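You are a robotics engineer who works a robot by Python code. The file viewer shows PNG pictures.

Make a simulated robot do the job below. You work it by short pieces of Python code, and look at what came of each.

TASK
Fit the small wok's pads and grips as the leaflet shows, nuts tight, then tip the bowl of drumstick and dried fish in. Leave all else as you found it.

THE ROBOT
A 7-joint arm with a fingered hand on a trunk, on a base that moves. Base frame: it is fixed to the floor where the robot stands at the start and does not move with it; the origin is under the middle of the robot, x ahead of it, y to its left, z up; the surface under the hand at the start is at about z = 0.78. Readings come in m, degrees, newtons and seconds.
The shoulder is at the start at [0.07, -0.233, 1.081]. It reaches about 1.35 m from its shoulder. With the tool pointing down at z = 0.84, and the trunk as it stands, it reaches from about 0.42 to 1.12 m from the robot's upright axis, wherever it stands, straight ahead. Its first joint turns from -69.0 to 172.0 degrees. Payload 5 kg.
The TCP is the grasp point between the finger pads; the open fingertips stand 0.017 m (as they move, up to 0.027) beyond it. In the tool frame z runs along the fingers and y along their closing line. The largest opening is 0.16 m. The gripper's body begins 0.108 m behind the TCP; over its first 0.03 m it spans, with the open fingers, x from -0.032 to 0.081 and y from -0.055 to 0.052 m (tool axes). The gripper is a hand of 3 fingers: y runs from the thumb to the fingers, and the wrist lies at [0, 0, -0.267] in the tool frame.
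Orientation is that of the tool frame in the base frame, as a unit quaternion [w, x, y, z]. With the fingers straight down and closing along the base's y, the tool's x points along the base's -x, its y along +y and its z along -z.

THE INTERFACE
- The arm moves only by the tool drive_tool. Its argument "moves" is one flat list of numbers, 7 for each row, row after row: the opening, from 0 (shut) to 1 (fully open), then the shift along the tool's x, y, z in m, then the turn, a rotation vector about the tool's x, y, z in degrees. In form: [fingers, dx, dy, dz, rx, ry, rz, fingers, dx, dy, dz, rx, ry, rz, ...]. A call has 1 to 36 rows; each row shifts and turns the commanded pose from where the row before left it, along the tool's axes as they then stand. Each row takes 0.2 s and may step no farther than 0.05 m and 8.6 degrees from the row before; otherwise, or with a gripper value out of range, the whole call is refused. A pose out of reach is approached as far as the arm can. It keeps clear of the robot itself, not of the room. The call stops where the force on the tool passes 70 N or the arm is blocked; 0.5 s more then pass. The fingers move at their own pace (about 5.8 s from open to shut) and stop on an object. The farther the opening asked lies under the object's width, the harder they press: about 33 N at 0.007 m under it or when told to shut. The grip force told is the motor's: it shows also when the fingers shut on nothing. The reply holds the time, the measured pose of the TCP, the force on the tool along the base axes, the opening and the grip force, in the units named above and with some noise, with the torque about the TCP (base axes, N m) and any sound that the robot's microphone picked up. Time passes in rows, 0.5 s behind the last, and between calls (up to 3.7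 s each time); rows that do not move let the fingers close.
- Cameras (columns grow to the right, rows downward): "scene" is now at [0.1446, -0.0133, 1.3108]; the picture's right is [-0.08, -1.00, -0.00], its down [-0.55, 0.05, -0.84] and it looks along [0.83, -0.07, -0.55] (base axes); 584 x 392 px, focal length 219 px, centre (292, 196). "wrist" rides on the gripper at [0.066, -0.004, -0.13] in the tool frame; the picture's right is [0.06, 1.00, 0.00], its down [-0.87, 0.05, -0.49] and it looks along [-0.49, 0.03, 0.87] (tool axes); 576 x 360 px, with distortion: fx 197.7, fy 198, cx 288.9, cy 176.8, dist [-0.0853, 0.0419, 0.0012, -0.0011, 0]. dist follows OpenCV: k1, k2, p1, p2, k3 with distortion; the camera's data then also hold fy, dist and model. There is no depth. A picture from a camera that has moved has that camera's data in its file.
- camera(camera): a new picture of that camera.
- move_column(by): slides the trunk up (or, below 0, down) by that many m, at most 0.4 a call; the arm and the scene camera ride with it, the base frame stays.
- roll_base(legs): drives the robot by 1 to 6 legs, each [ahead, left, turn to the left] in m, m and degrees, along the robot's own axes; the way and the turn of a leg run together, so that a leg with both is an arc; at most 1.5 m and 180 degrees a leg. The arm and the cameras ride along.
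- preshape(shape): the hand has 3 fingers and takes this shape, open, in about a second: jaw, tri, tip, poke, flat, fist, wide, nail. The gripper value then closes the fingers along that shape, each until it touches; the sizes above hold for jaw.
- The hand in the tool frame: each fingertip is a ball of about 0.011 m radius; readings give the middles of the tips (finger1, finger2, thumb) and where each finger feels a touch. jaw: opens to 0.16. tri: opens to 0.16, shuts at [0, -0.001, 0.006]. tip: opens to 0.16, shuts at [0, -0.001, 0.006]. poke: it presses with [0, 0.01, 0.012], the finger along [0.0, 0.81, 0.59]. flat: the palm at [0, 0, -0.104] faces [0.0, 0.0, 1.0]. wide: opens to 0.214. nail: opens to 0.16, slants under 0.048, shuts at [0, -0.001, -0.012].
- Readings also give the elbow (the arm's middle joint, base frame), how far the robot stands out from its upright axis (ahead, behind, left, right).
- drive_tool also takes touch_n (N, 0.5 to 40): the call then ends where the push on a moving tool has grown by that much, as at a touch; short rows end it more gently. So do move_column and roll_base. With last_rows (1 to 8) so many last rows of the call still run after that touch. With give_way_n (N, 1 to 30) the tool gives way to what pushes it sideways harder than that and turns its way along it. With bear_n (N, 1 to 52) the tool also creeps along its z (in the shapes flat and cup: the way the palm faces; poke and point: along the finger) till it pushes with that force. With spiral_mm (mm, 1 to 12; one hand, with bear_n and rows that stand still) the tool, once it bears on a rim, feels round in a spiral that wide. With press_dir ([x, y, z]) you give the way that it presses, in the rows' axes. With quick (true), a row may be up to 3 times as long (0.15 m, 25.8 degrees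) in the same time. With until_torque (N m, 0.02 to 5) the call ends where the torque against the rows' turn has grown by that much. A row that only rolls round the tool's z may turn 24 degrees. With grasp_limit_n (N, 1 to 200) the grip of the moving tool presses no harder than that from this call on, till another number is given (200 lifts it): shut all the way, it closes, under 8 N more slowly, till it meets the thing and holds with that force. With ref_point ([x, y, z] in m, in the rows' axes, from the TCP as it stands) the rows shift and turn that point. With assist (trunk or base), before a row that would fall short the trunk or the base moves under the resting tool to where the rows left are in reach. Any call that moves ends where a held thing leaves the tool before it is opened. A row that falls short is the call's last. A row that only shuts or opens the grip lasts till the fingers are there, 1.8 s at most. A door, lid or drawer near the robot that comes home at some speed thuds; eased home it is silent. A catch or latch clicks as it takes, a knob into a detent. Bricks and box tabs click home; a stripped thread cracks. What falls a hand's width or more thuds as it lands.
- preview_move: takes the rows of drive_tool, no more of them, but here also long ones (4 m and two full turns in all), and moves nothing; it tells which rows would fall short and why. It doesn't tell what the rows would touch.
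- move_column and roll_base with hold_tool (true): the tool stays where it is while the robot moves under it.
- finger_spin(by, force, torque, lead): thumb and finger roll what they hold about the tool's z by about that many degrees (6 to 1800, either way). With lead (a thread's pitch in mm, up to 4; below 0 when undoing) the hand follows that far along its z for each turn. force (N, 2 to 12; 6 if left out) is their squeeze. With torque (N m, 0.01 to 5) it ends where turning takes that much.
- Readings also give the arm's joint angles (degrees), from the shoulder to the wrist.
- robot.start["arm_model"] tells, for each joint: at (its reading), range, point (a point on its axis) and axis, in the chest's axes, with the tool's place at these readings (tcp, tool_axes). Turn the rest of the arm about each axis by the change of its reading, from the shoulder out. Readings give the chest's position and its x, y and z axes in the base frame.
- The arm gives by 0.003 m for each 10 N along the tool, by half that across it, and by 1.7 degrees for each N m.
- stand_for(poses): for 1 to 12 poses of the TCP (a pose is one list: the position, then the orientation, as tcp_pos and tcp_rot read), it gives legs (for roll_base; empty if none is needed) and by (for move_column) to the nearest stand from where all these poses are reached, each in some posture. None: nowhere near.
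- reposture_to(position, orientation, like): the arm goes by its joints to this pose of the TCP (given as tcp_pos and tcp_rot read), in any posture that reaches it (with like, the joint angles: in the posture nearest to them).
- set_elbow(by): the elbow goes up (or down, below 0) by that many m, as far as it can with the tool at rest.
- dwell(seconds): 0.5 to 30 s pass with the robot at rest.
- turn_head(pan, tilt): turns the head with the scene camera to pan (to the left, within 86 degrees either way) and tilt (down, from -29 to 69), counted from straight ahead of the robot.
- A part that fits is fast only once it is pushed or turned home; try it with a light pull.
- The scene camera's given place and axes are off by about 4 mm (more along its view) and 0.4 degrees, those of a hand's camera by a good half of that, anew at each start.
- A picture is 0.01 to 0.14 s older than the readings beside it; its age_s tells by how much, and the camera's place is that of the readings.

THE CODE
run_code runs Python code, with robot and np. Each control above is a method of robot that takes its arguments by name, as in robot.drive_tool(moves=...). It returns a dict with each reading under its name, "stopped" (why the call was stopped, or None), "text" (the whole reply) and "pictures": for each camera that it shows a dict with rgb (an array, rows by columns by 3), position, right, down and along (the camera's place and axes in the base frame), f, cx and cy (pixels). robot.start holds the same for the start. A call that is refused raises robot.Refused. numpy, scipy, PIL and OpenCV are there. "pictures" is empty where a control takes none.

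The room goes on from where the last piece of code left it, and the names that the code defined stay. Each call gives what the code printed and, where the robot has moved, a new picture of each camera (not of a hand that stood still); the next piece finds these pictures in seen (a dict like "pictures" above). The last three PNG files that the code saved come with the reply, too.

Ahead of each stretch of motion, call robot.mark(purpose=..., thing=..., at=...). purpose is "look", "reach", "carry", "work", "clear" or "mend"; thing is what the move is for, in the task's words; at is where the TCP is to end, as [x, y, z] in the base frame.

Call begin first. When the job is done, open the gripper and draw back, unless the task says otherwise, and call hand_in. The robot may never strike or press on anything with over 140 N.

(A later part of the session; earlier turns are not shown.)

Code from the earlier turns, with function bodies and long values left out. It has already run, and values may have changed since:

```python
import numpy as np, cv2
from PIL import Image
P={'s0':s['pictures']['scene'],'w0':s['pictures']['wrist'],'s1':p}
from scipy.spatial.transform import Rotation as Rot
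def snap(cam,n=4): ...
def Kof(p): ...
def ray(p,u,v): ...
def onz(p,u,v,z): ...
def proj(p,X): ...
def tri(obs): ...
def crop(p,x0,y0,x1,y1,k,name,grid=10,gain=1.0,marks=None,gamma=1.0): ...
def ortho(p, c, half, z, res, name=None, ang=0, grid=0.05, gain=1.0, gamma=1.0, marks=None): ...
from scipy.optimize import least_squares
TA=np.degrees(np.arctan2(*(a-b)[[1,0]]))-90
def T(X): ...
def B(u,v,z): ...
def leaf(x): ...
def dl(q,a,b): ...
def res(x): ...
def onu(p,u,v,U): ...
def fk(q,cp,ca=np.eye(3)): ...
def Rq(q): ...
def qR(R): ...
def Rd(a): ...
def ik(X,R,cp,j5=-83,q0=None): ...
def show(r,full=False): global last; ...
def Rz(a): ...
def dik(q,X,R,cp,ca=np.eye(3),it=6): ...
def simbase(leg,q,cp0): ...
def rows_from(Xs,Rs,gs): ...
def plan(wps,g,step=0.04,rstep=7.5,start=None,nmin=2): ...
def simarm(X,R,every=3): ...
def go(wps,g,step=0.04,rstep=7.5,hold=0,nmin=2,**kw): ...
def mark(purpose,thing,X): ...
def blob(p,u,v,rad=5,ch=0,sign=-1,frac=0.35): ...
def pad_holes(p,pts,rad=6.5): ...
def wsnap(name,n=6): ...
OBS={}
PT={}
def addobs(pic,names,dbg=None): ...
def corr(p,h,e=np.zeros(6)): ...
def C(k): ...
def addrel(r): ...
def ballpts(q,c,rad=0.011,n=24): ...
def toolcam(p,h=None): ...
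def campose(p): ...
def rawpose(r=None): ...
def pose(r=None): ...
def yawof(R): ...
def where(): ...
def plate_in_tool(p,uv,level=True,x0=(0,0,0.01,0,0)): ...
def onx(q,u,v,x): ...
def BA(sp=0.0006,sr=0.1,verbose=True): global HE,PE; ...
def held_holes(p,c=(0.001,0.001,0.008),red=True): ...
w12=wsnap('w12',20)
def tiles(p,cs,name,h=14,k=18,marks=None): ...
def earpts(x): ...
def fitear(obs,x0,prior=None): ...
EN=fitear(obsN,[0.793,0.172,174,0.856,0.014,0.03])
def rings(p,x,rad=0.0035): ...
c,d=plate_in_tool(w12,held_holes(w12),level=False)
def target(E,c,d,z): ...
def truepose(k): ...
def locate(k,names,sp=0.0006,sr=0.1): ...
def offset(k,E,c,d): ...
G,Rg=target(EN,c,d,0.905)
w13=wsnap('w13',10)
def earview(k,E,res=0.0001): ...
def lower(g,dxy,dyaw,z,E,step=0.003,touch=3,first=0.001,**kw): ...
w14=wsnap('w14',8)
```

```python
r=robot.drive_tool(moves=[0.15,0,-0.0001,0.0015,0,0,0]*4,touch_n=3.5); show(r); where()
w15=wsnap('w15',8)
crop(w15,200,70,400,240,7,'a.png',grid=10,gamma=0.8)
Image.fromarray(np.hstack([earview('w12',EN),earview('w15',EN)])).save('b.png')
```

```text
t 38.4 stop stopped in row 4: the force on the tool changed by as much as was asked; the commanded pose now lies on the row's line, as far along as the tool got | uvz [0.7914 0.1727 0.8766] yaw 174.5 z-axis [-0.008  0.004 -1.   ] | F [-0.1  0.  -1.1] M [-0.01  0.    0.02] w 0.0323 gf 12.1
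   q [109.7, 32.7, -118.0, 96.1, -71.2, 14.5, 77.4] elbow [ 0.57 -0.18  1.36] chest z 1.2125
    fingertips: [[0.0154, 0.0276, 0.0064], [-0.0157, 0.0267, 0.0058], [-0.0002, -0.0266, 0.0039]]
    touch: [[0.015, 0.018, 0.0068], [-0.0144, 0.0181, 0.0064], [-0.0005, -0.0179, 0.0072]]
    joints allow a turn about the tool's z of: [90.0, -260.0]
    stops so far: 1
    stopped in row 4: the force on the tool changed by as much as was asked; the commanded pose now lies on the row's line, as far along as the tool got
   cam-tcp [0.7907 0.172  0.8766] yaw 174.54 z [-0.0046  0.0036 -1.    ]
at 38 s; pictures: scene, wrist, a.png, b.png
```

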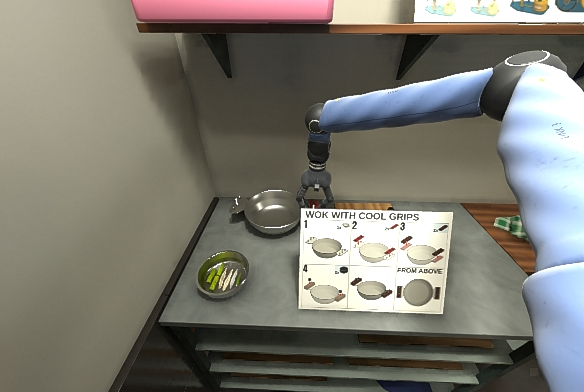

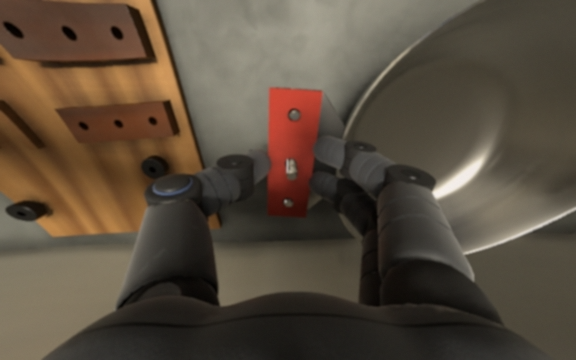

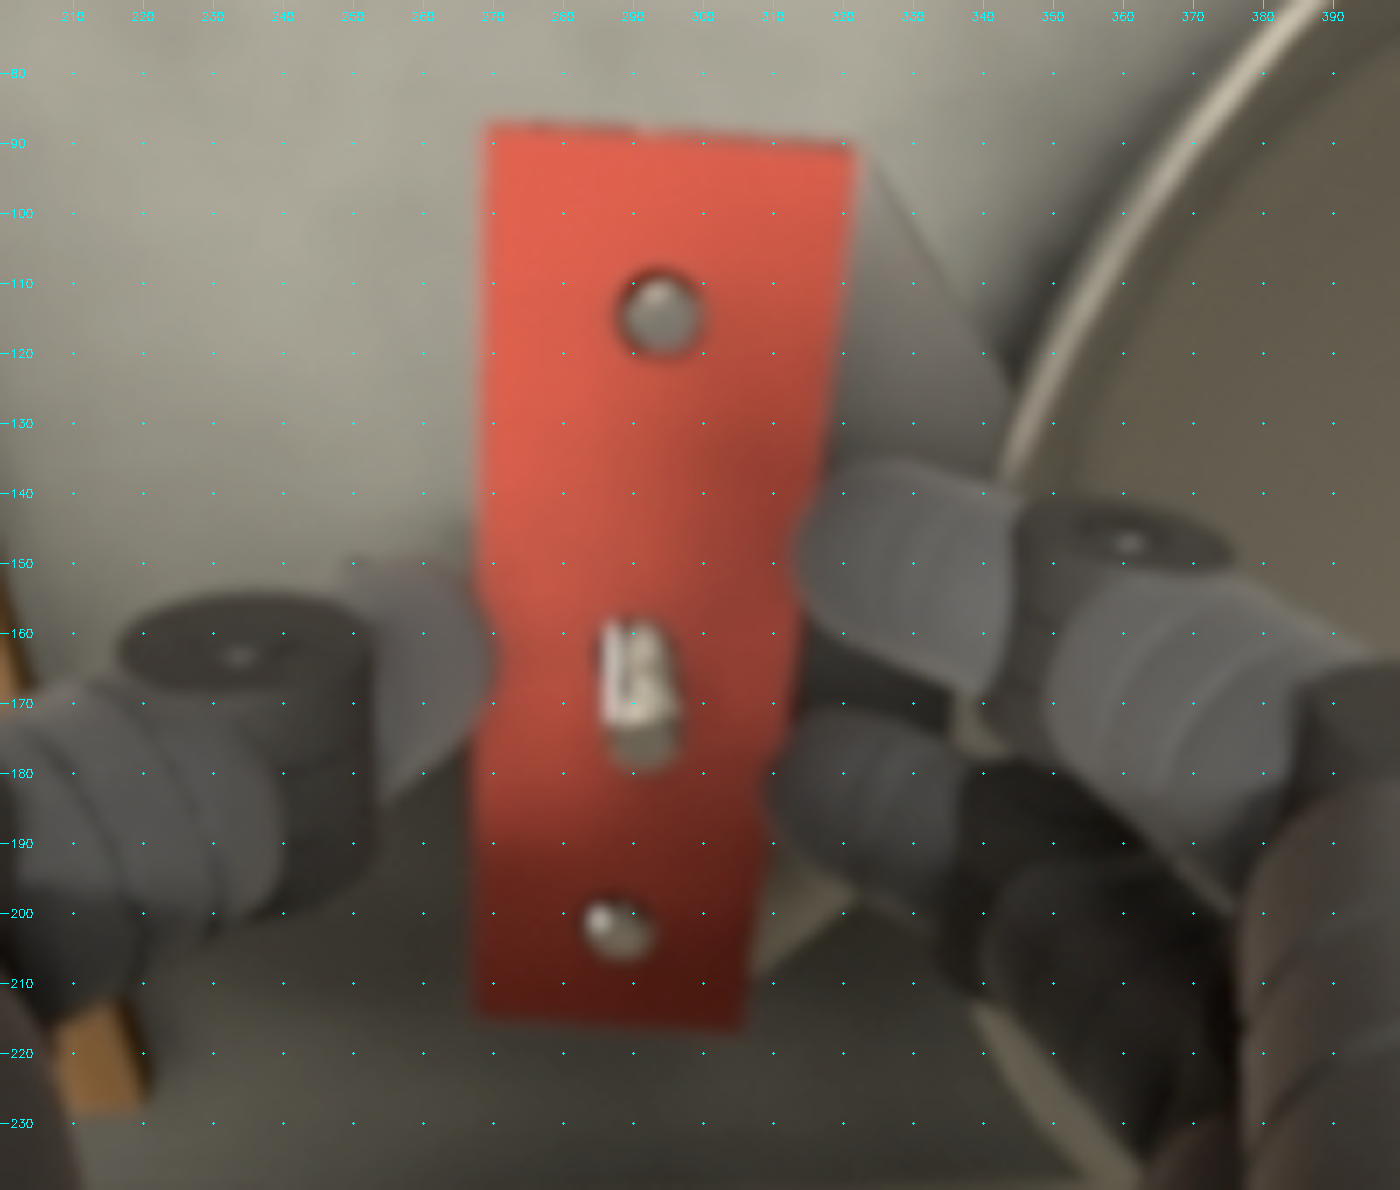

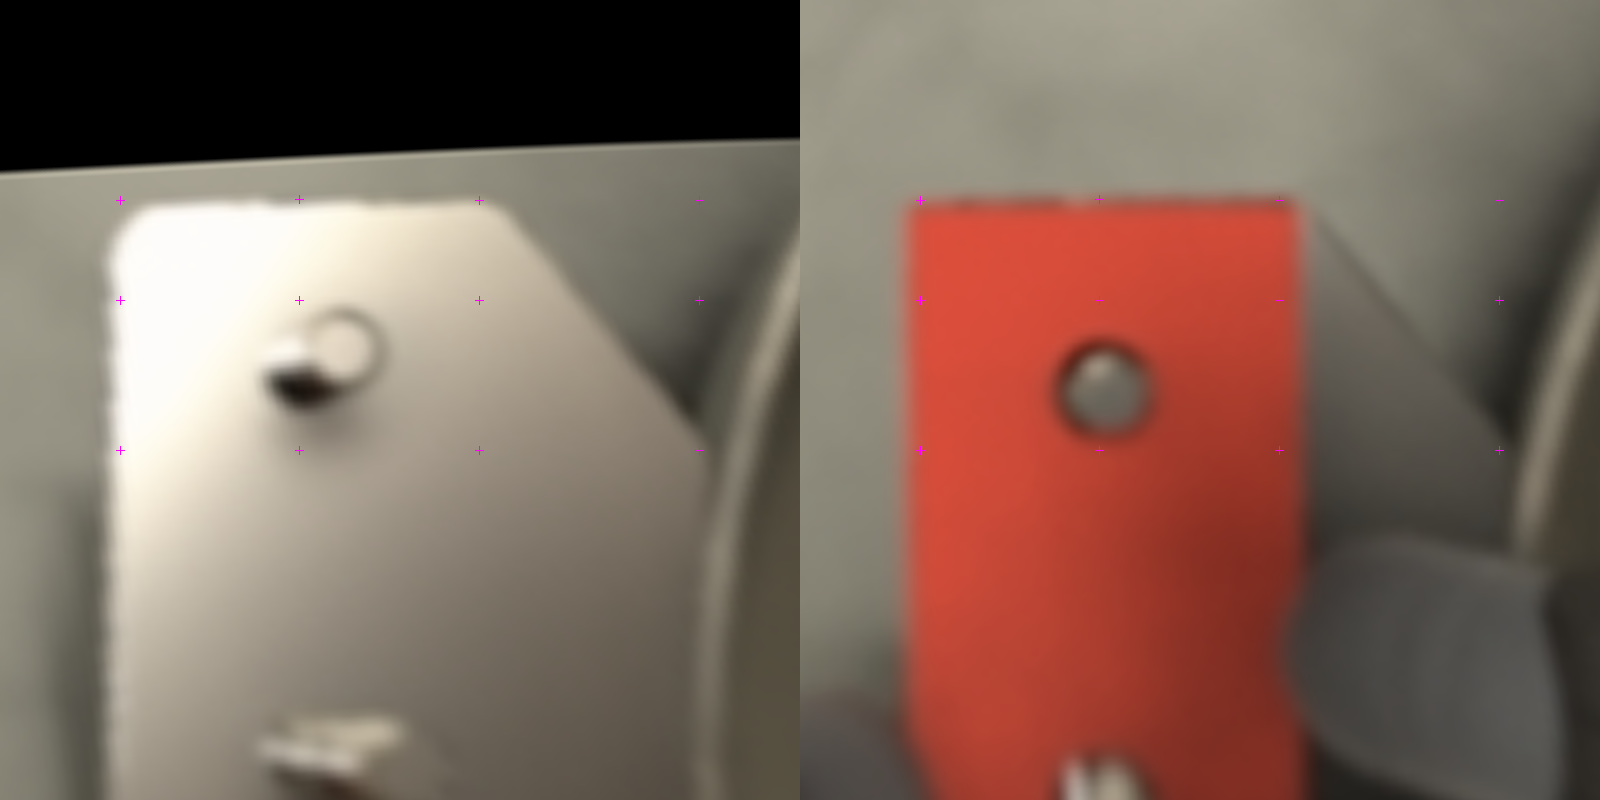

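```python
X,R=pose(); U=X.copy();U[2]=0.912
mark('clear','first pad',U)
r=robot.drive_tool(moves=[0.30,0,0,0,0,0,0]*2+[0.30,0,0,-0.005,0,0,0, 0.30,0,0,-0.012,0,0,0, 0.30,0,0,-0.013,0,0,0,0.30,0,0,-0.006,0,0,0]); show(r); where()
w16=wsnap('w16',8)
crop(w16,200,60,400,230,7,'a.png',grid=10,gamma=0.8)
```

```text
t 40.9 stop None | uvz [0.7911 0.1717 0.9111] yaw 174.5 z-axis [-0.005  0.003 -1.   ] | F [-0.   0.6 -0.5] M [-0.01  0.01 -0.03] w 0.0486 gf 0.0
   q [111.6, 32.9, -116.8, 96.0, -73.5, 16.4, 76.9] elbow [ 0.57 -0.18  1.38] chest z 1.2125
    fingertips: [[0.0153, 0.0338, 0.0058], [-0.0152, 0.0353, 0.0062], [0.0003, -0.0366, 0.0048]]
    joints allow a turn about the tool's z of: [90.0, -260.0]
    stops so far: 1
   cam-tcp [0.7917 0.1708 0.9114] yaw 174.45 z [-0.0057  0.0028 -1.    ]
at 41 s; pictures: scene, wrist, a.png
```

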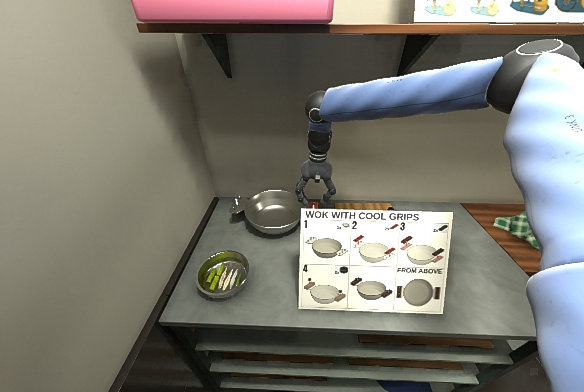

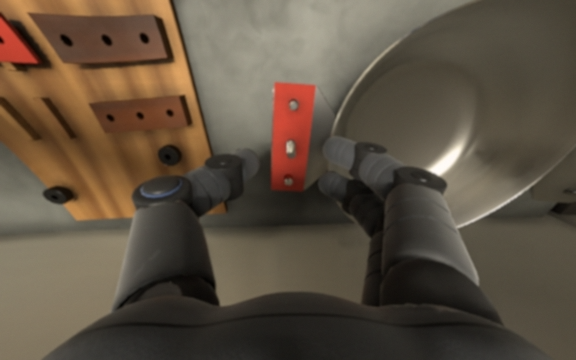

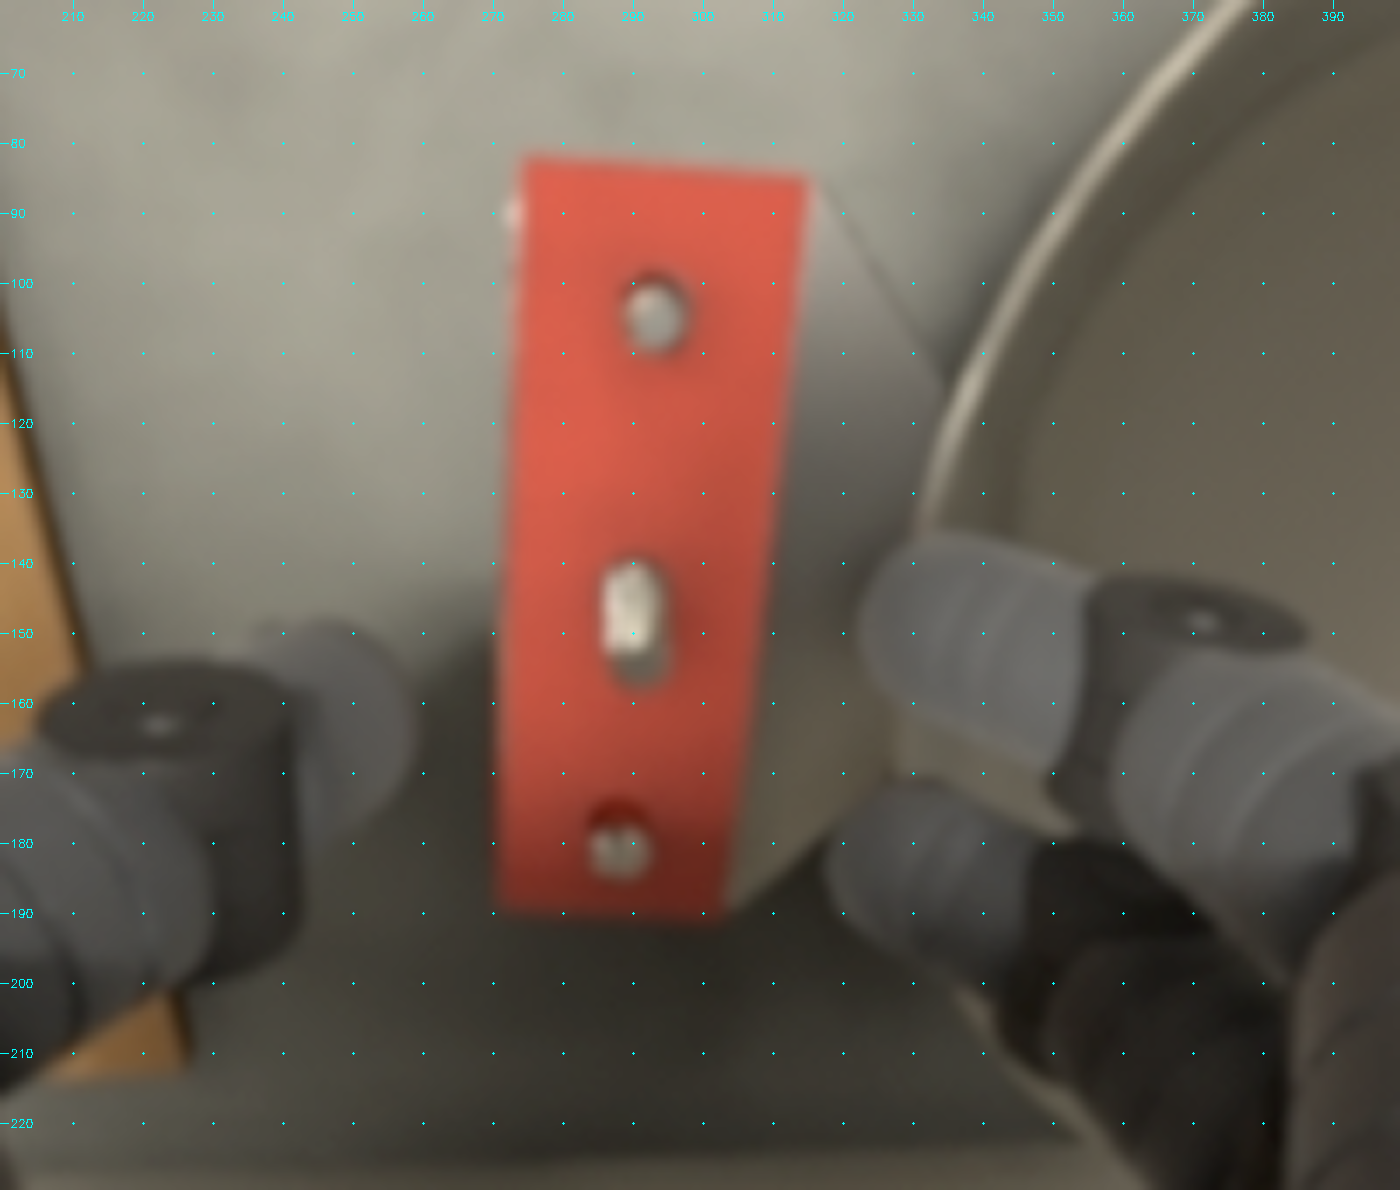

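```python
from scipy.ndimage import map_coordinates, gaussian_filter1d
def edgepts(p,img,c,R,L,W,sides=(0,1,2,3),n=14,srch=4,skip=None):
    out=[]
    for sd in sides:
        for t in np.linspace(-0.85,0.85,n if sd>1 else 6):
            loc,nr={0:([L/2,t*W/2*.9,0],[1,0,0]),1:([-L/2,t*W/2*.9,0],[-1,0,0]),2:([t*L/2,W/2,0],[0,1,0]),3:([t*L/2,-W/2,0],[0,-1,0])}[sd]
            if skip and skip(sd,loc): continue
            a=c+R@loc;tg=np.cross(R@nr,R[:,2]);uv=proj(p,[a,a+0.001*tg,a+0.001*(R@nr)]);tt=uv[1]-uv[0];nn=np.array([tt[1],-tt[0]]);nn/=np.linalg.norm(nn)
            if nn@(uv[2]-uv[0])<0: nn=-nn
            ss=np.arange(-srch-2,srch+2.01,0.1);pr=map_coordinates(img,[uv[0,1]+ss*nn[1],uv[0,0]+ss*nn[0]],order=1)
            g=np.abs(gaussian_filter1d(pr,7,order=1));g[:20]=0;g[-20:]=0;i=g.argmax()
            out.append((sd,uv[0]+ss[i]*nn))
    return out
def fitplate(p,x0,L,W,free=(0,1,2,3),sides=(0,1,2,3),ch=(1,-1,0),skip=None):
    # x = u,v,z,yaw,pitch,L,W
    img=p['rgb'].astype(float)@np.array(ch,float); x=np.r_[x0,L,W].astype(float); free=list(free)
    def cr(x): return B(*x[:3]),Rd(x[3])@Rot.from_euler('y',x[4],degrees=True).as_matrix()
    for it in range(3):
        E=edgepts(p,img,*cr(x),x[5],x[6],sides,srch=4 if it==0 else 2,skip=skip); D=np.array([ray(p,*e[1]) for e in E]); S=np.array([e[0] for e in E])
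        def res(y):
            xx=x.copy();xx[free]=y;c,R=cr(xx);Q=(p['position']+D*(((c-p['position'])@R[:,2])/(D@R[:,2]))[:,None]-c)@R
            return np.choose(S,[Q[:,0]-xx[5]/2,Q[:,0]+xx[5]/2,Q[:,1]-xx[6]/2,Q[:,1]+xx[6]/2])*1e3
        f=least_squares(res,x[free],loss='soft_l1',f_scale=0.15,x_scale=np.array([.001,.001,.001,1,1,.001,.001])[free]);x[free]=f.x
    print('   plate',x.round(4),'rms mm %.2f'%np.sqrt(np.mean(f.fun**2)));return x
for k in ('w6','w7'): xx=fitplate(C(k),[0.77,-0.146,0.8034,271.6,0],0.11,0.036,free=(0,1,3,5,6))
xx=fitplate(C('w8'),[0.77,-0.146,0.8034,271.6,0],0.11,0.036,free=(0,1,3,5,6))
PL,PW=xx[5:]
locate('w16',['gA0','gA1','gA2','gB0','gB1','gB2'])
x1=fitplate(C('w16'),[0.791,0.1725,0.863,174.3,0],PL,PW)
x2=fitplate(C('w16'),[0.791,0.1725,0.863,174.3,0],PL,PW,free=(0,1,2,3,4))
xb=fitplate(C('w6'),[0.695,-0.148,0.8034,271.6,0],PL,PW,free=(0,1,3),sides=(0,1,2))
print([T(onz(C('w6'),*OBS['pB%d'%i]['w6'],0.8034)) for i in range(3)])
```

```text
plate [  0.7699  -0.146    0.8034 271.6803   0.       0.1085   0.0358] rms mm 0.16
   plate [  0.7699  -0.1459   0.8034 271.6995   0.       0.1094   0.0358] rms mm 0.13
   plate [  0.7698  -0.1459   0.8034 271.595    0.       0.1092   0.0358] rms mm 0.16
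   pose fix [-0.52 -0.12  0.73] [-0.05  0.12 -0.06] res [-0.28 -0.12 -0.03 -0.2   0.06  0.01  0.6   0.59 -0.23  0.02 -0.2  -0.29]
   plate [  0.7902   0.1716   0.8611 173.9848   0.       0.1092   0.0358] rms mm 0.15
   plate [  0.7901   0.1716   0.8615 174.0044   0.47     0.1092   0.0358] rms mm 0.14
   plate [  0.6953  -0.1482   0.8034 271.6254   0.       0.1092   0.0358] rms mm 0.20
[array([ 0.6963, -0.1858,  0.8034]), array([ 0.6952, -0.148 ,  0.8034]), array([ 0.6941, -0.1102,  0.8034])]
at 41 s; pictures: none, as the robot has not moved
```

```python
R=Rd(271.63); PB=B(0.6953,-0.1481,0.8034); G=PB+0.0028*R[:,1]; G[2]=0.825
mark('reach','second pad',[G[0],G[1],0.81])
r=go([(B(0.775,0.09,0.908),Rd(200)),(B(0.705,-0.125,0.865),Rd(266)),(G,R)],0.30,0.04,8,hold=1); where()
w17=wsnap('w17'); c,d=plate_in_tool(w17,held_holes(w17,(0,-0.003,0.022)))
```

```text
t 45.2 stop None | uvz [ 0.6919 -0.1469  0.8266] yaw 271.7 z-axis [ 0.003  0.003 -1.   ] | F [ 0.3 -0.6  1.1] M [-0.01  0.02 -0.02] w 0.0486 gf 0.1
   q [117.2, 64.3, -129.5, 110.4, -72.2, 5.4, -38.4] elbow [ 0.4  -0.43  1.32] chest z 1.2141
    fingertips: [[0.0153, 0.0338, 0.0058], [-0.0152, 0.0353, 0.0062], [0.0003, -0.0366, 0.0048]]
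    joints allow a turn about the tool's z of: [210.0, -130.0]
    stops so far: 1
   cam-tcp [ 0.6919 -0.1479  0.8269] yaw 271.45 z [ 0.003   0.0001 -1.    ]
   plate in tool mm [-0.22 -2.82 23.85] yaw 0.01 pitch -0.00 res [ 0.    0.   -0.01 -0.01  0.    0.01  0.  ]
at 45 s; pictures: scene, wrist
```

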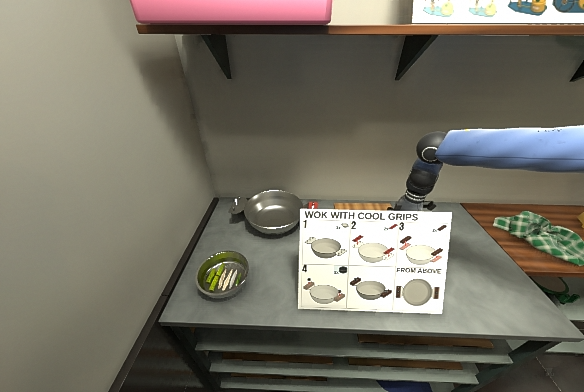

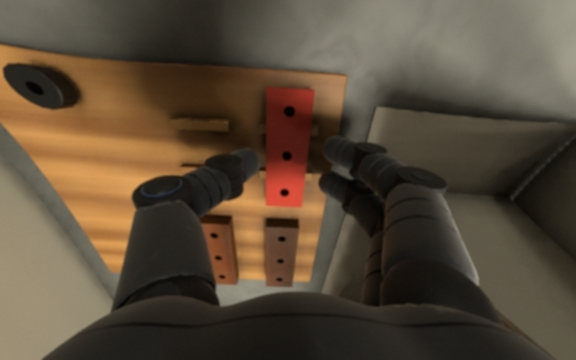

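```python
dz=float(c[2]-0.0072)
r=robot.drive_tool(moves=[0.30,float(c[0]-0.0005)/5,0,dz/5,0,0,0]*5,touch_n=4); show(r); where()
w18=wsnap('w18',3); c,d=plate_in_tool(w18,held_holes(w18,(0,-0.003,0.008)))
if c[2]<0.0086:
    dy=float(c[1]+0.0055)
    r=robot.drive_tool(moves=[0.28,0,dy/2,0,0,0,0, 0.25,0,dy/2,0,0,0,0]+[0.15,0,0,0,0,0,0]*2,grasp_limit_n=12); show(r); where()
    w19=wsnap('w19',3); c,d=plate_in_tool(w19,held_holes(w19))
```

```text
t 47.0 stop stopped in row 5: the force on the tool changed by as much as was asked; the commanded pose now lies on the row's line, as far along as the tool got | uvz [ 0.6923 -0.1465  0.8106] yaw 271.7 z-axis [ 0.003  0.003 -1.   ] | F [0.2 0.1 0.6] M [-0.01  0.    0.  ] w 0.0485 gf 0.0
   q [115.6, 64.0, -129.5, 110.0, -71.0, 4.5, -38.5] elbow [ 0.4  -0.43  1.31] chest z 1.214
    fingertips: [[0.0153, 0.0338, 0.0058], [-0.0152, 0.0353, 0.0062], [0.0003, -0.0366, 0.0048]]
    joints allow a turn about the tool's z of: [210.0, -130.0]
    stops so far: 1
    stopped in row 5: the force on the tool changed by as much as was asked; the commanded pose now lies on the row's line, as far along as the tool got
   cam-tcp [ 0.6936 -0.1479  0.8096] yaw 271.54 z [ 0.0024  0.0022 -1.    ]
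   plate in tool mm [ 0.97 -2.16  7.24] yaw -0.03 pitch -0.12 res [ 0.   -0.01 -0.01  0.01  0.   -0.01 -0.  ]
t 48.5 stop None | uvz [ 0.6883 -0.1475  0.8116] yaw 271.7 z-axis [ 0.003  0.003 -1.   ] | F [-0.8  0.4  0.8] M [-0.01  0.   -0.01] w 0.0329 gf 11.6
   q [115.7, 64.4, -129.4, 110.5, -71.2, 4.3, -38.4] elbow [ 0.4  -0.43  1.31] chest z 1.2141
    mean force: [0.02, 0.15, -0.19]
    fingertips: [[0.0145, 0.0266, 0.0059], [-0.015, 0.0272, 0.0063], [0.0005, -0.0266, 0.0034]]
    touch: [[0.0151, 0.0183, 0.0062], [-0.0151, 0.0175, 0.0062], [-0.0004, -0.0182, 0.0071]]
    joints allow a turn about the tool's z of: [210.0, -130.0]
    stops so far: 1
   cam-tcp [ 0.6879 -0.1481  0.8104] yaw 271.66 z [ 0.0025  0.0026 -1.    ]
   plate in tool mm [0.11 0.6  7.78] yaw -0.45 pitch -0.15 res [ 0.05  0.03 -0.1  -0.08  0.06  0.05  0.01]
at 49 s; pictures: scene, wrist
```

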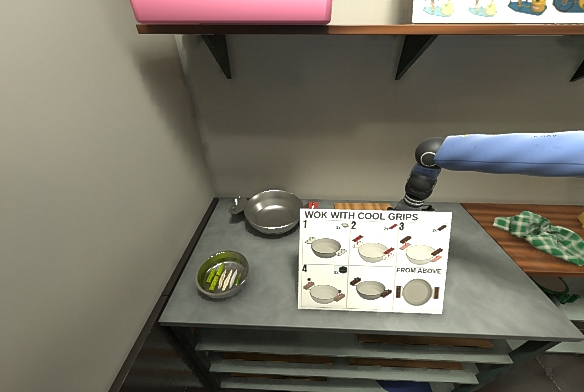

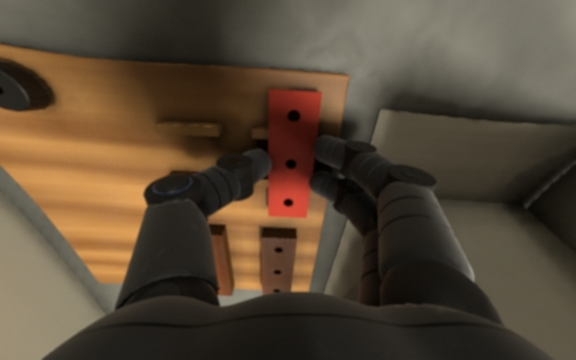

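```python
X,R=pose(); t=T(X); Rn=Rd(174.2); SF=B(0.8237,0.4995,0.8555)
M=SF-0.056*Rn[:,0]-0.046*Rn[:,1]; M[2]=0.912
mark('carry','second pad',[SF[0],SF[1],0.876])
wps=[(X+[0,0,0.025],R),(B(t[0]+0.025,t[1]+0.06,0.885),Rd(258)),(B(0.79,0.14,0.92),Rd(212)),(M,Rn)]
r=go(wps,0.15,0.04,7.5); where()
w20=wsnap('w20',20); c,d=plate_in_tool(w20,held_holes(w20),level=False); crop(w20,240,0,460,220,6,'a.png',grid=10,gamma=0.8)
EF=np.array([0.8237,0.4995,174.2,0.8555,0.0144,0.0313])
cs=proj(C('w20'),[(earpts(EF)['b%d'%i]+earpts(EF)['t%d'%i])/2 for i in range(3)])
tiles(w20,cs,'b.png',h=15,k=17)
```

```text
t 54.1 stop None | uvz [0.8727 0.4495 0.9122] yaw 174.4 z-axis [ 0.001 -0.004 -1.   ] | F [0.  0.3 0.6] M [0.02 0.04 0.01] w 0.0321 gf 11.8
   q [106.9, 1.8, -119.3, 61.0, -72.8, 28.0, 75.0] elbow [0.59 0.12 1.36] chest z 1.2139
    fingertips: [[0.0155, 0.0262, 0.0067], [-0.015, 0.0272, 0.0063], [-0.0004, -0.0264, 0.0049]]
    touch: [[0.0154, 0.018, 0.0064], [-0.0148, 0.0185, 0.0057], [-0.0001, -0.0183, 0.0072]]
    joints allow a turn about the tool's z of: [100.0, -260.0]
    stops so far: 1
   cam-tcp [0.8728 0.449  0.9107] yaw 174.26 z [-0.0004 -0.0055 -1.    ]
   plate in tool mm [-0.27  0.09  9.5 ] yaw -0.64 pitch 0.34 res [ 0.1   0.01 -0.22 -0.01  0.12  0.01 -0.  ]
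at 54 s; pictures: scene, wrist, a.png, b.png
```

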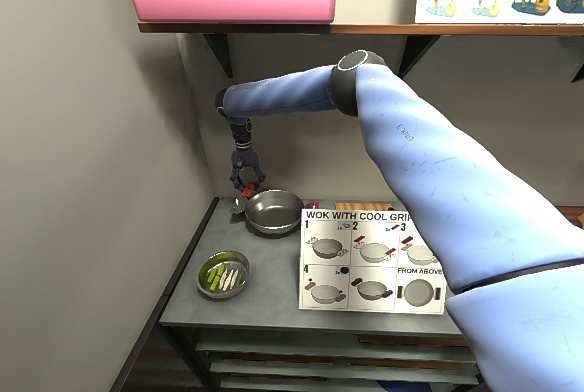

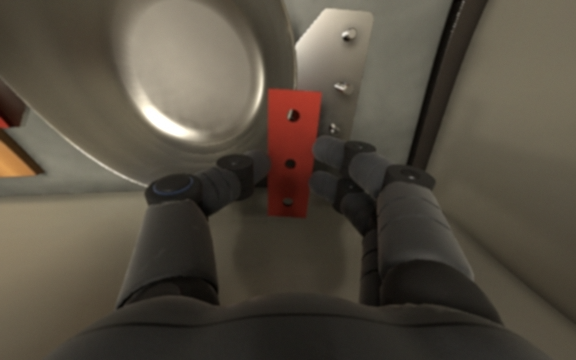

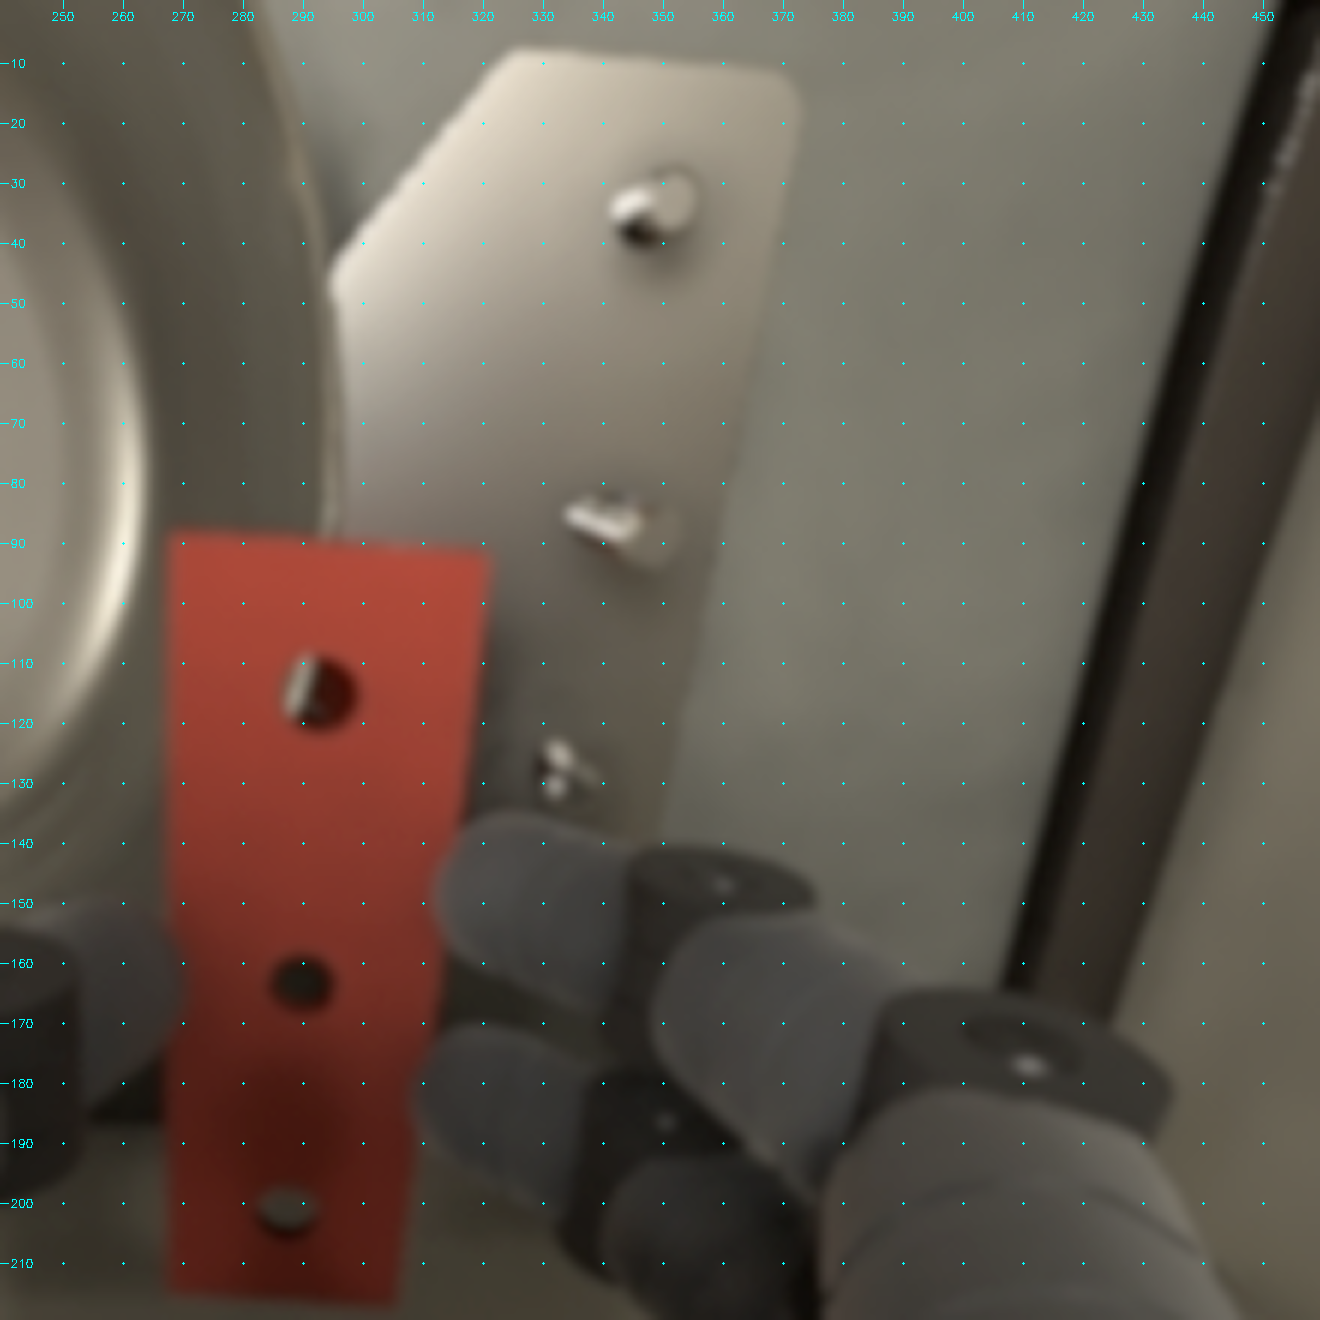

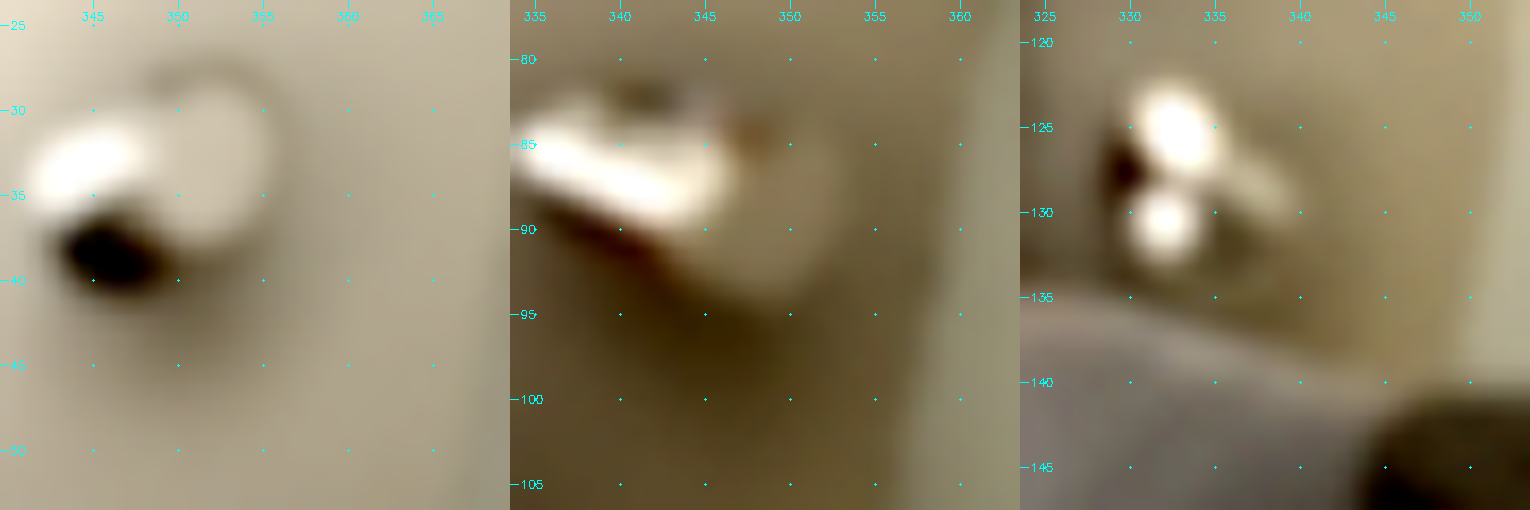

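```python
c20=C('w20')
obsF=[(c20,'t0',(351.6,33),.3),(c20,'b0',(346,35.6),.5),(c20,'b1',(338,85.3),.7),(c20,'t1',(348.8,89),.5),(c20,'b2',(332.2,126.4),.6),(c20,'t2',(335.4,131.2),.6)]
EF=fitear(obsF,[0.8237,0.4995,174.2,0.8555,0.0144,0.0313],prior=np.array([.01,.01,.4,.001,.0007,.001]))
print(np.hypot(*(EF-EN)[:2]),np.degrees(np.arctan2(*(EF-EN)[:2])))
def held_fit(k,L=None,W=None,ch=(1,-1,0),z=0.008):
    X,R=truepose(k);t=T(X+R@[0.0003,0.0003,z])
    x=fitplate(C(k),[*t,yawof(R),0],L or PL,W or PW,free=(0,1,2,3,4),ch=ch,skip=lambda sd,l:(sd==2 and abs(l[0])<0.028) or (sd==3 and abs(l[0])<0.014))
    c=R.T@(B(*x[:3])-X);d=R.T@(Rd(x[3])@Rot.from_euler('y',x[4],degrees=True).as_matrix())[:,0]
    print('   held mm',(c*1e3).round(2),'yaw %.2f pitch %.2f'%(np.degrees(d[1]),np.degrees(d[2])));return c,d
held_fit('w13');held_fit('w15');held_fit('w19');c,d=held_fit('w20')
def earview(k,E,res=0.0001):
    sg=1 if E[1]<0.3 else -1
    return ortho(C(k),B(*E[:2],0)+Rd(E[2])@[0.035,0.01*sg,0],0.04,E[3],res,None,ang=TA+E[2],grid=0,marks=[B(*E[:2],0)+Rd(E[2])@[a,b*sg,0] for a in (0.055,0.045,0.038,0.03) for b in (-0.018,0,0.018,0.03,0.04)])
G,Rg=target(EF,c,d,0.904)
r=go([(G,Rg)],0.15,0.025,nmin=5,hold=1); where()
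w21=wsnap('w21',10); c2,d2=held_fit('w21'); plate_in_tool(w21,held_holes(w21),level=False); e,ya=offset('w21',EF,c2,d2)
Image.fromarray(np.hstack([earview('w20',EF),earview('w21',EF)])).save('a.png')
```

```text
[  0.8203   0.4948 174.4199   0.854    0.0143   0.032 ] sd [0.0001 0.0002 0.2537 0.0007 0.0006 0.0008] 
res [-0.2 -0.8  1.3 -0.2  1.2  0.3 -1.2  0.4  0.1  1.3 -0.4  0.4 -0.3 -0.5  0.5 -1.5 -0.2  0.7]
0.32361717520816324 5.2255683876034755
   plate [  0.7916   0.1724   0.8985 173.9025   0.5737   0.1092   0.0358] rms mm 0.13
   held mm [1.01 0.36 7.21] yaw 0.18 pitch -0.30
   plate [  0.7896   0.1725   0.8693 174.3267   0.0593   0.1092   0.0358] rms mm 0.13
   held mm [1.17 0.37 7.25] yaw 0.21 pitch 0.22
   plate [  0.6873  -0.1485   0.8031 272.085   -0.2143   0.1092   0.0358] rms mm 0.13
   held mm [0.4  0.62 7.28] yaw -0.43 pitch 0.07
   plate [  0.8722   0.4493   0.9035 174.5838   0.4175   0.1092   0.0358] rms mm 0.12
   held mm [0.62 0.26 7.16] yaw -0.32 pitch -0.42
t 55.4 stop None | uvz [0.8237 0.4937 0.9059] yaw 173.8 z-axis [ 0.002  0.001 -1.   ] | F [-0.4  0.6 -0.5] M [ 0.    0.   -0.01] w 0.0321 gf 12.1
   q [106.4, 1.0, -115.4, 66.4, -73.0, 24.5, 81.8] elbow [0.59 0.13 1.36] chest z 1.2139
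    fingertips: [[0.0155, 0.0262, 0.0067], [-0.015, 0.0272, 0.0063], [-0.0004, -0.0264, 0.0049]]
    touch: [[0.0152, 0.0173, 0.006], [-0.0157, 0.0175, 0.0058], [0.0001, -0.0183, 0.0063]]
    joints allow a turn about the tool's z of: [90.0, -270.0]
    stops so far: 1
   cam-tcp [0.8224 0.4931 0.9041] yaw 173.82 z [-0.0001  0.0018 -1.    ]
   plate [  0.8219   0.4935   0.8972 174.129    0.7407   0.1092   0.0358] rms mm 0.15
   held mm [0.58 0.3  6.88] yaw -0.31 pitch -0.72
   plate in tool mm [-0.16  0.24  8.9 ] yaw -0.41 pitch -0.25 res [-0.04 -0.    0.1   0.01 -0.06 -0.    0.  ]
   stud foot from held middle, mm [ 1.69  1.14 43.21] yaw to add 0.29
at 55 s; pictures: scene, wrist, a.png
```

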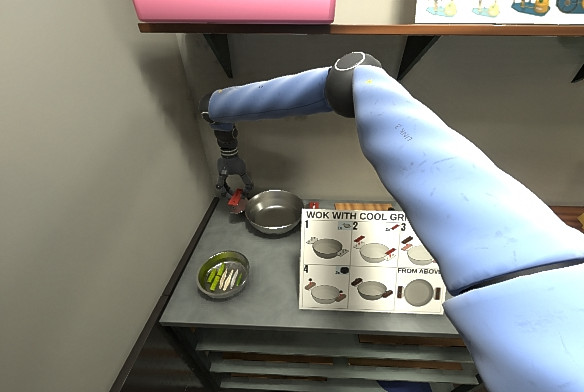

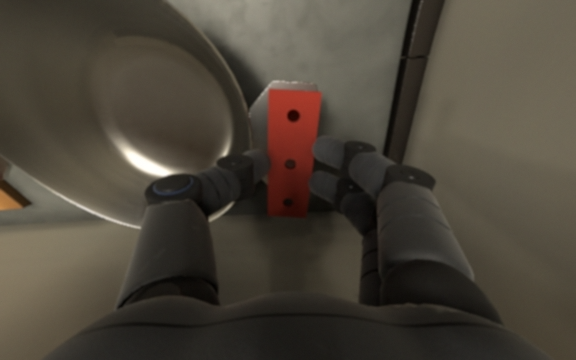

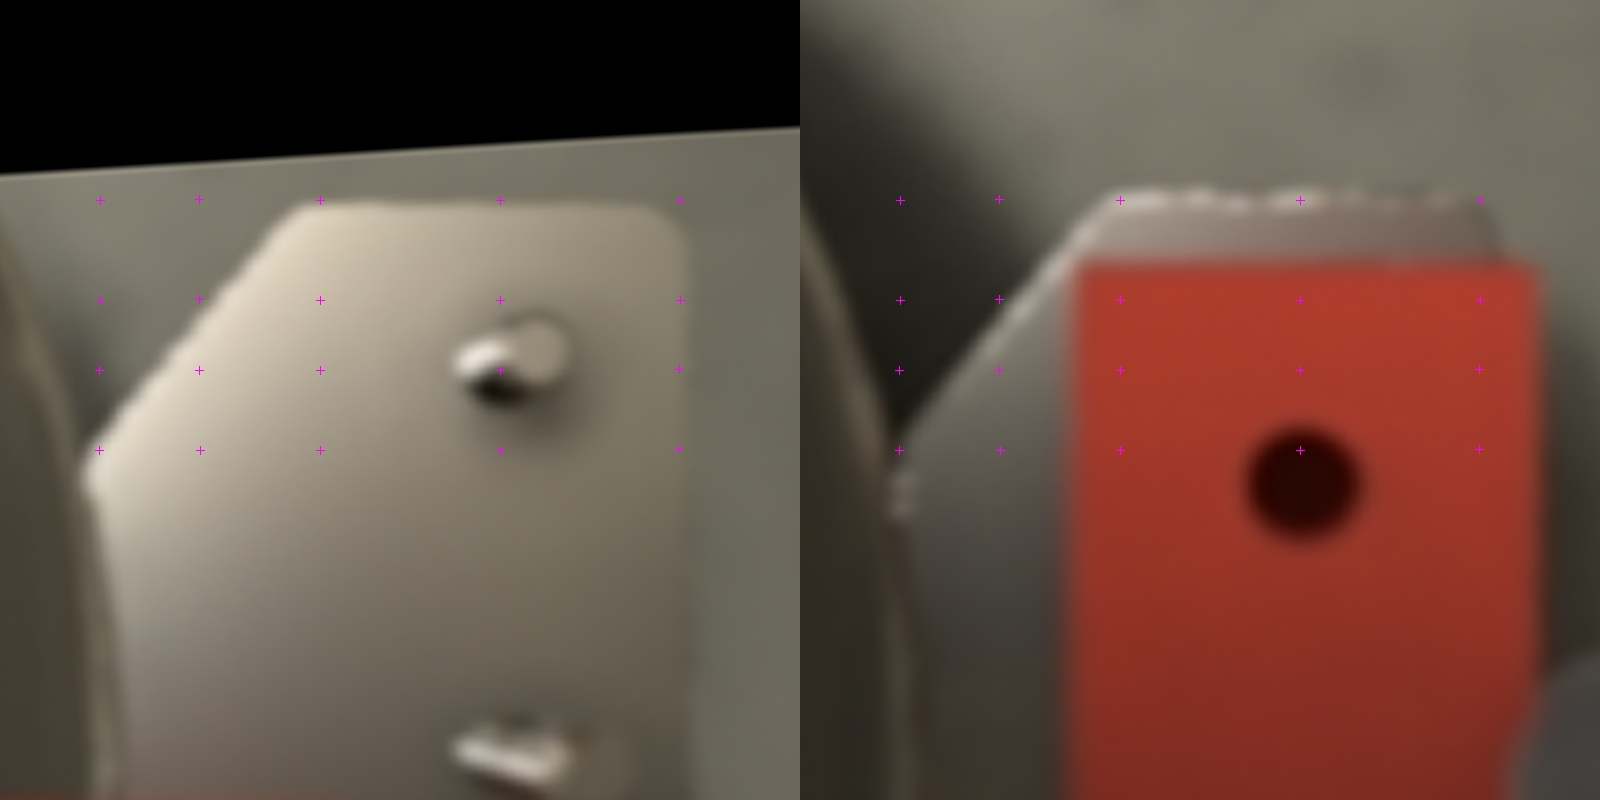

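```python
r=lower(0.15,(0.0027,0.0021),0.3,0.8755,EF,touch=3.5,first=0.0005)
w22=wsnap('w22',8); c2,d2=held_fit('w22')
crop(w22,200,70,400,240,7,'a.png',grid=10,gamma=0.8)
Image.fromarray(np.hstack([earview('w20',EF),earview('w22',EF)])).save('b.png')
```

```text
t 58.7 stop stopped in row 12: the force on the tool changed by as much as was asked; the commanded pose now lies on the row's line, as far along as the tool got | uvz [0.8215 0.4953 0.8761] yaw 174.3 z-axis [ 0.001  0.003 -1.   ] | F [ 0.4 -1.6  1. ] M [-0.06  0.    0.  ] w 0.0316 gf 12.4
   q [105.0, 0.4, -116.8, 66.2, -71.1, 24.0, 82.2] elbow [0.59 0.14 1.34] chest z 1.2139
    fingertips: [[0.0155, 0.0262, 0.0067], [-0.0147, 0.0263, 0.0064], [-0.0004, -0.0264, 0.0049]]
    touch: [[0.0147, 0.0182, 0.0072], [-0.0149, 0.0181, 0.006], [0.0, -0.0198, 0.0087]]
    joints allow a turn about the tool's z of: [90.0, -270.0]
    stops so far: 1
    stopped in row 12: the force on the tool changed by as much as was asked; the commanded pose now lies on the row's line, as far along as the tool got
   cam-tcp [0.8209 0.4954 0.8768] yaw 174.34 z [-0.0004  0.0017 -1.    ]
   plate [  0.8204   0.4954   0.8698 174.6113   0.0508   0.1092   0.0358] rms mm 0.28
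   held mm [ 0.51 -0.08  7.  ] yaw -0.27 pitch -0.02
at 59 s; pictures: scene, wrist, a.png, b.png
```

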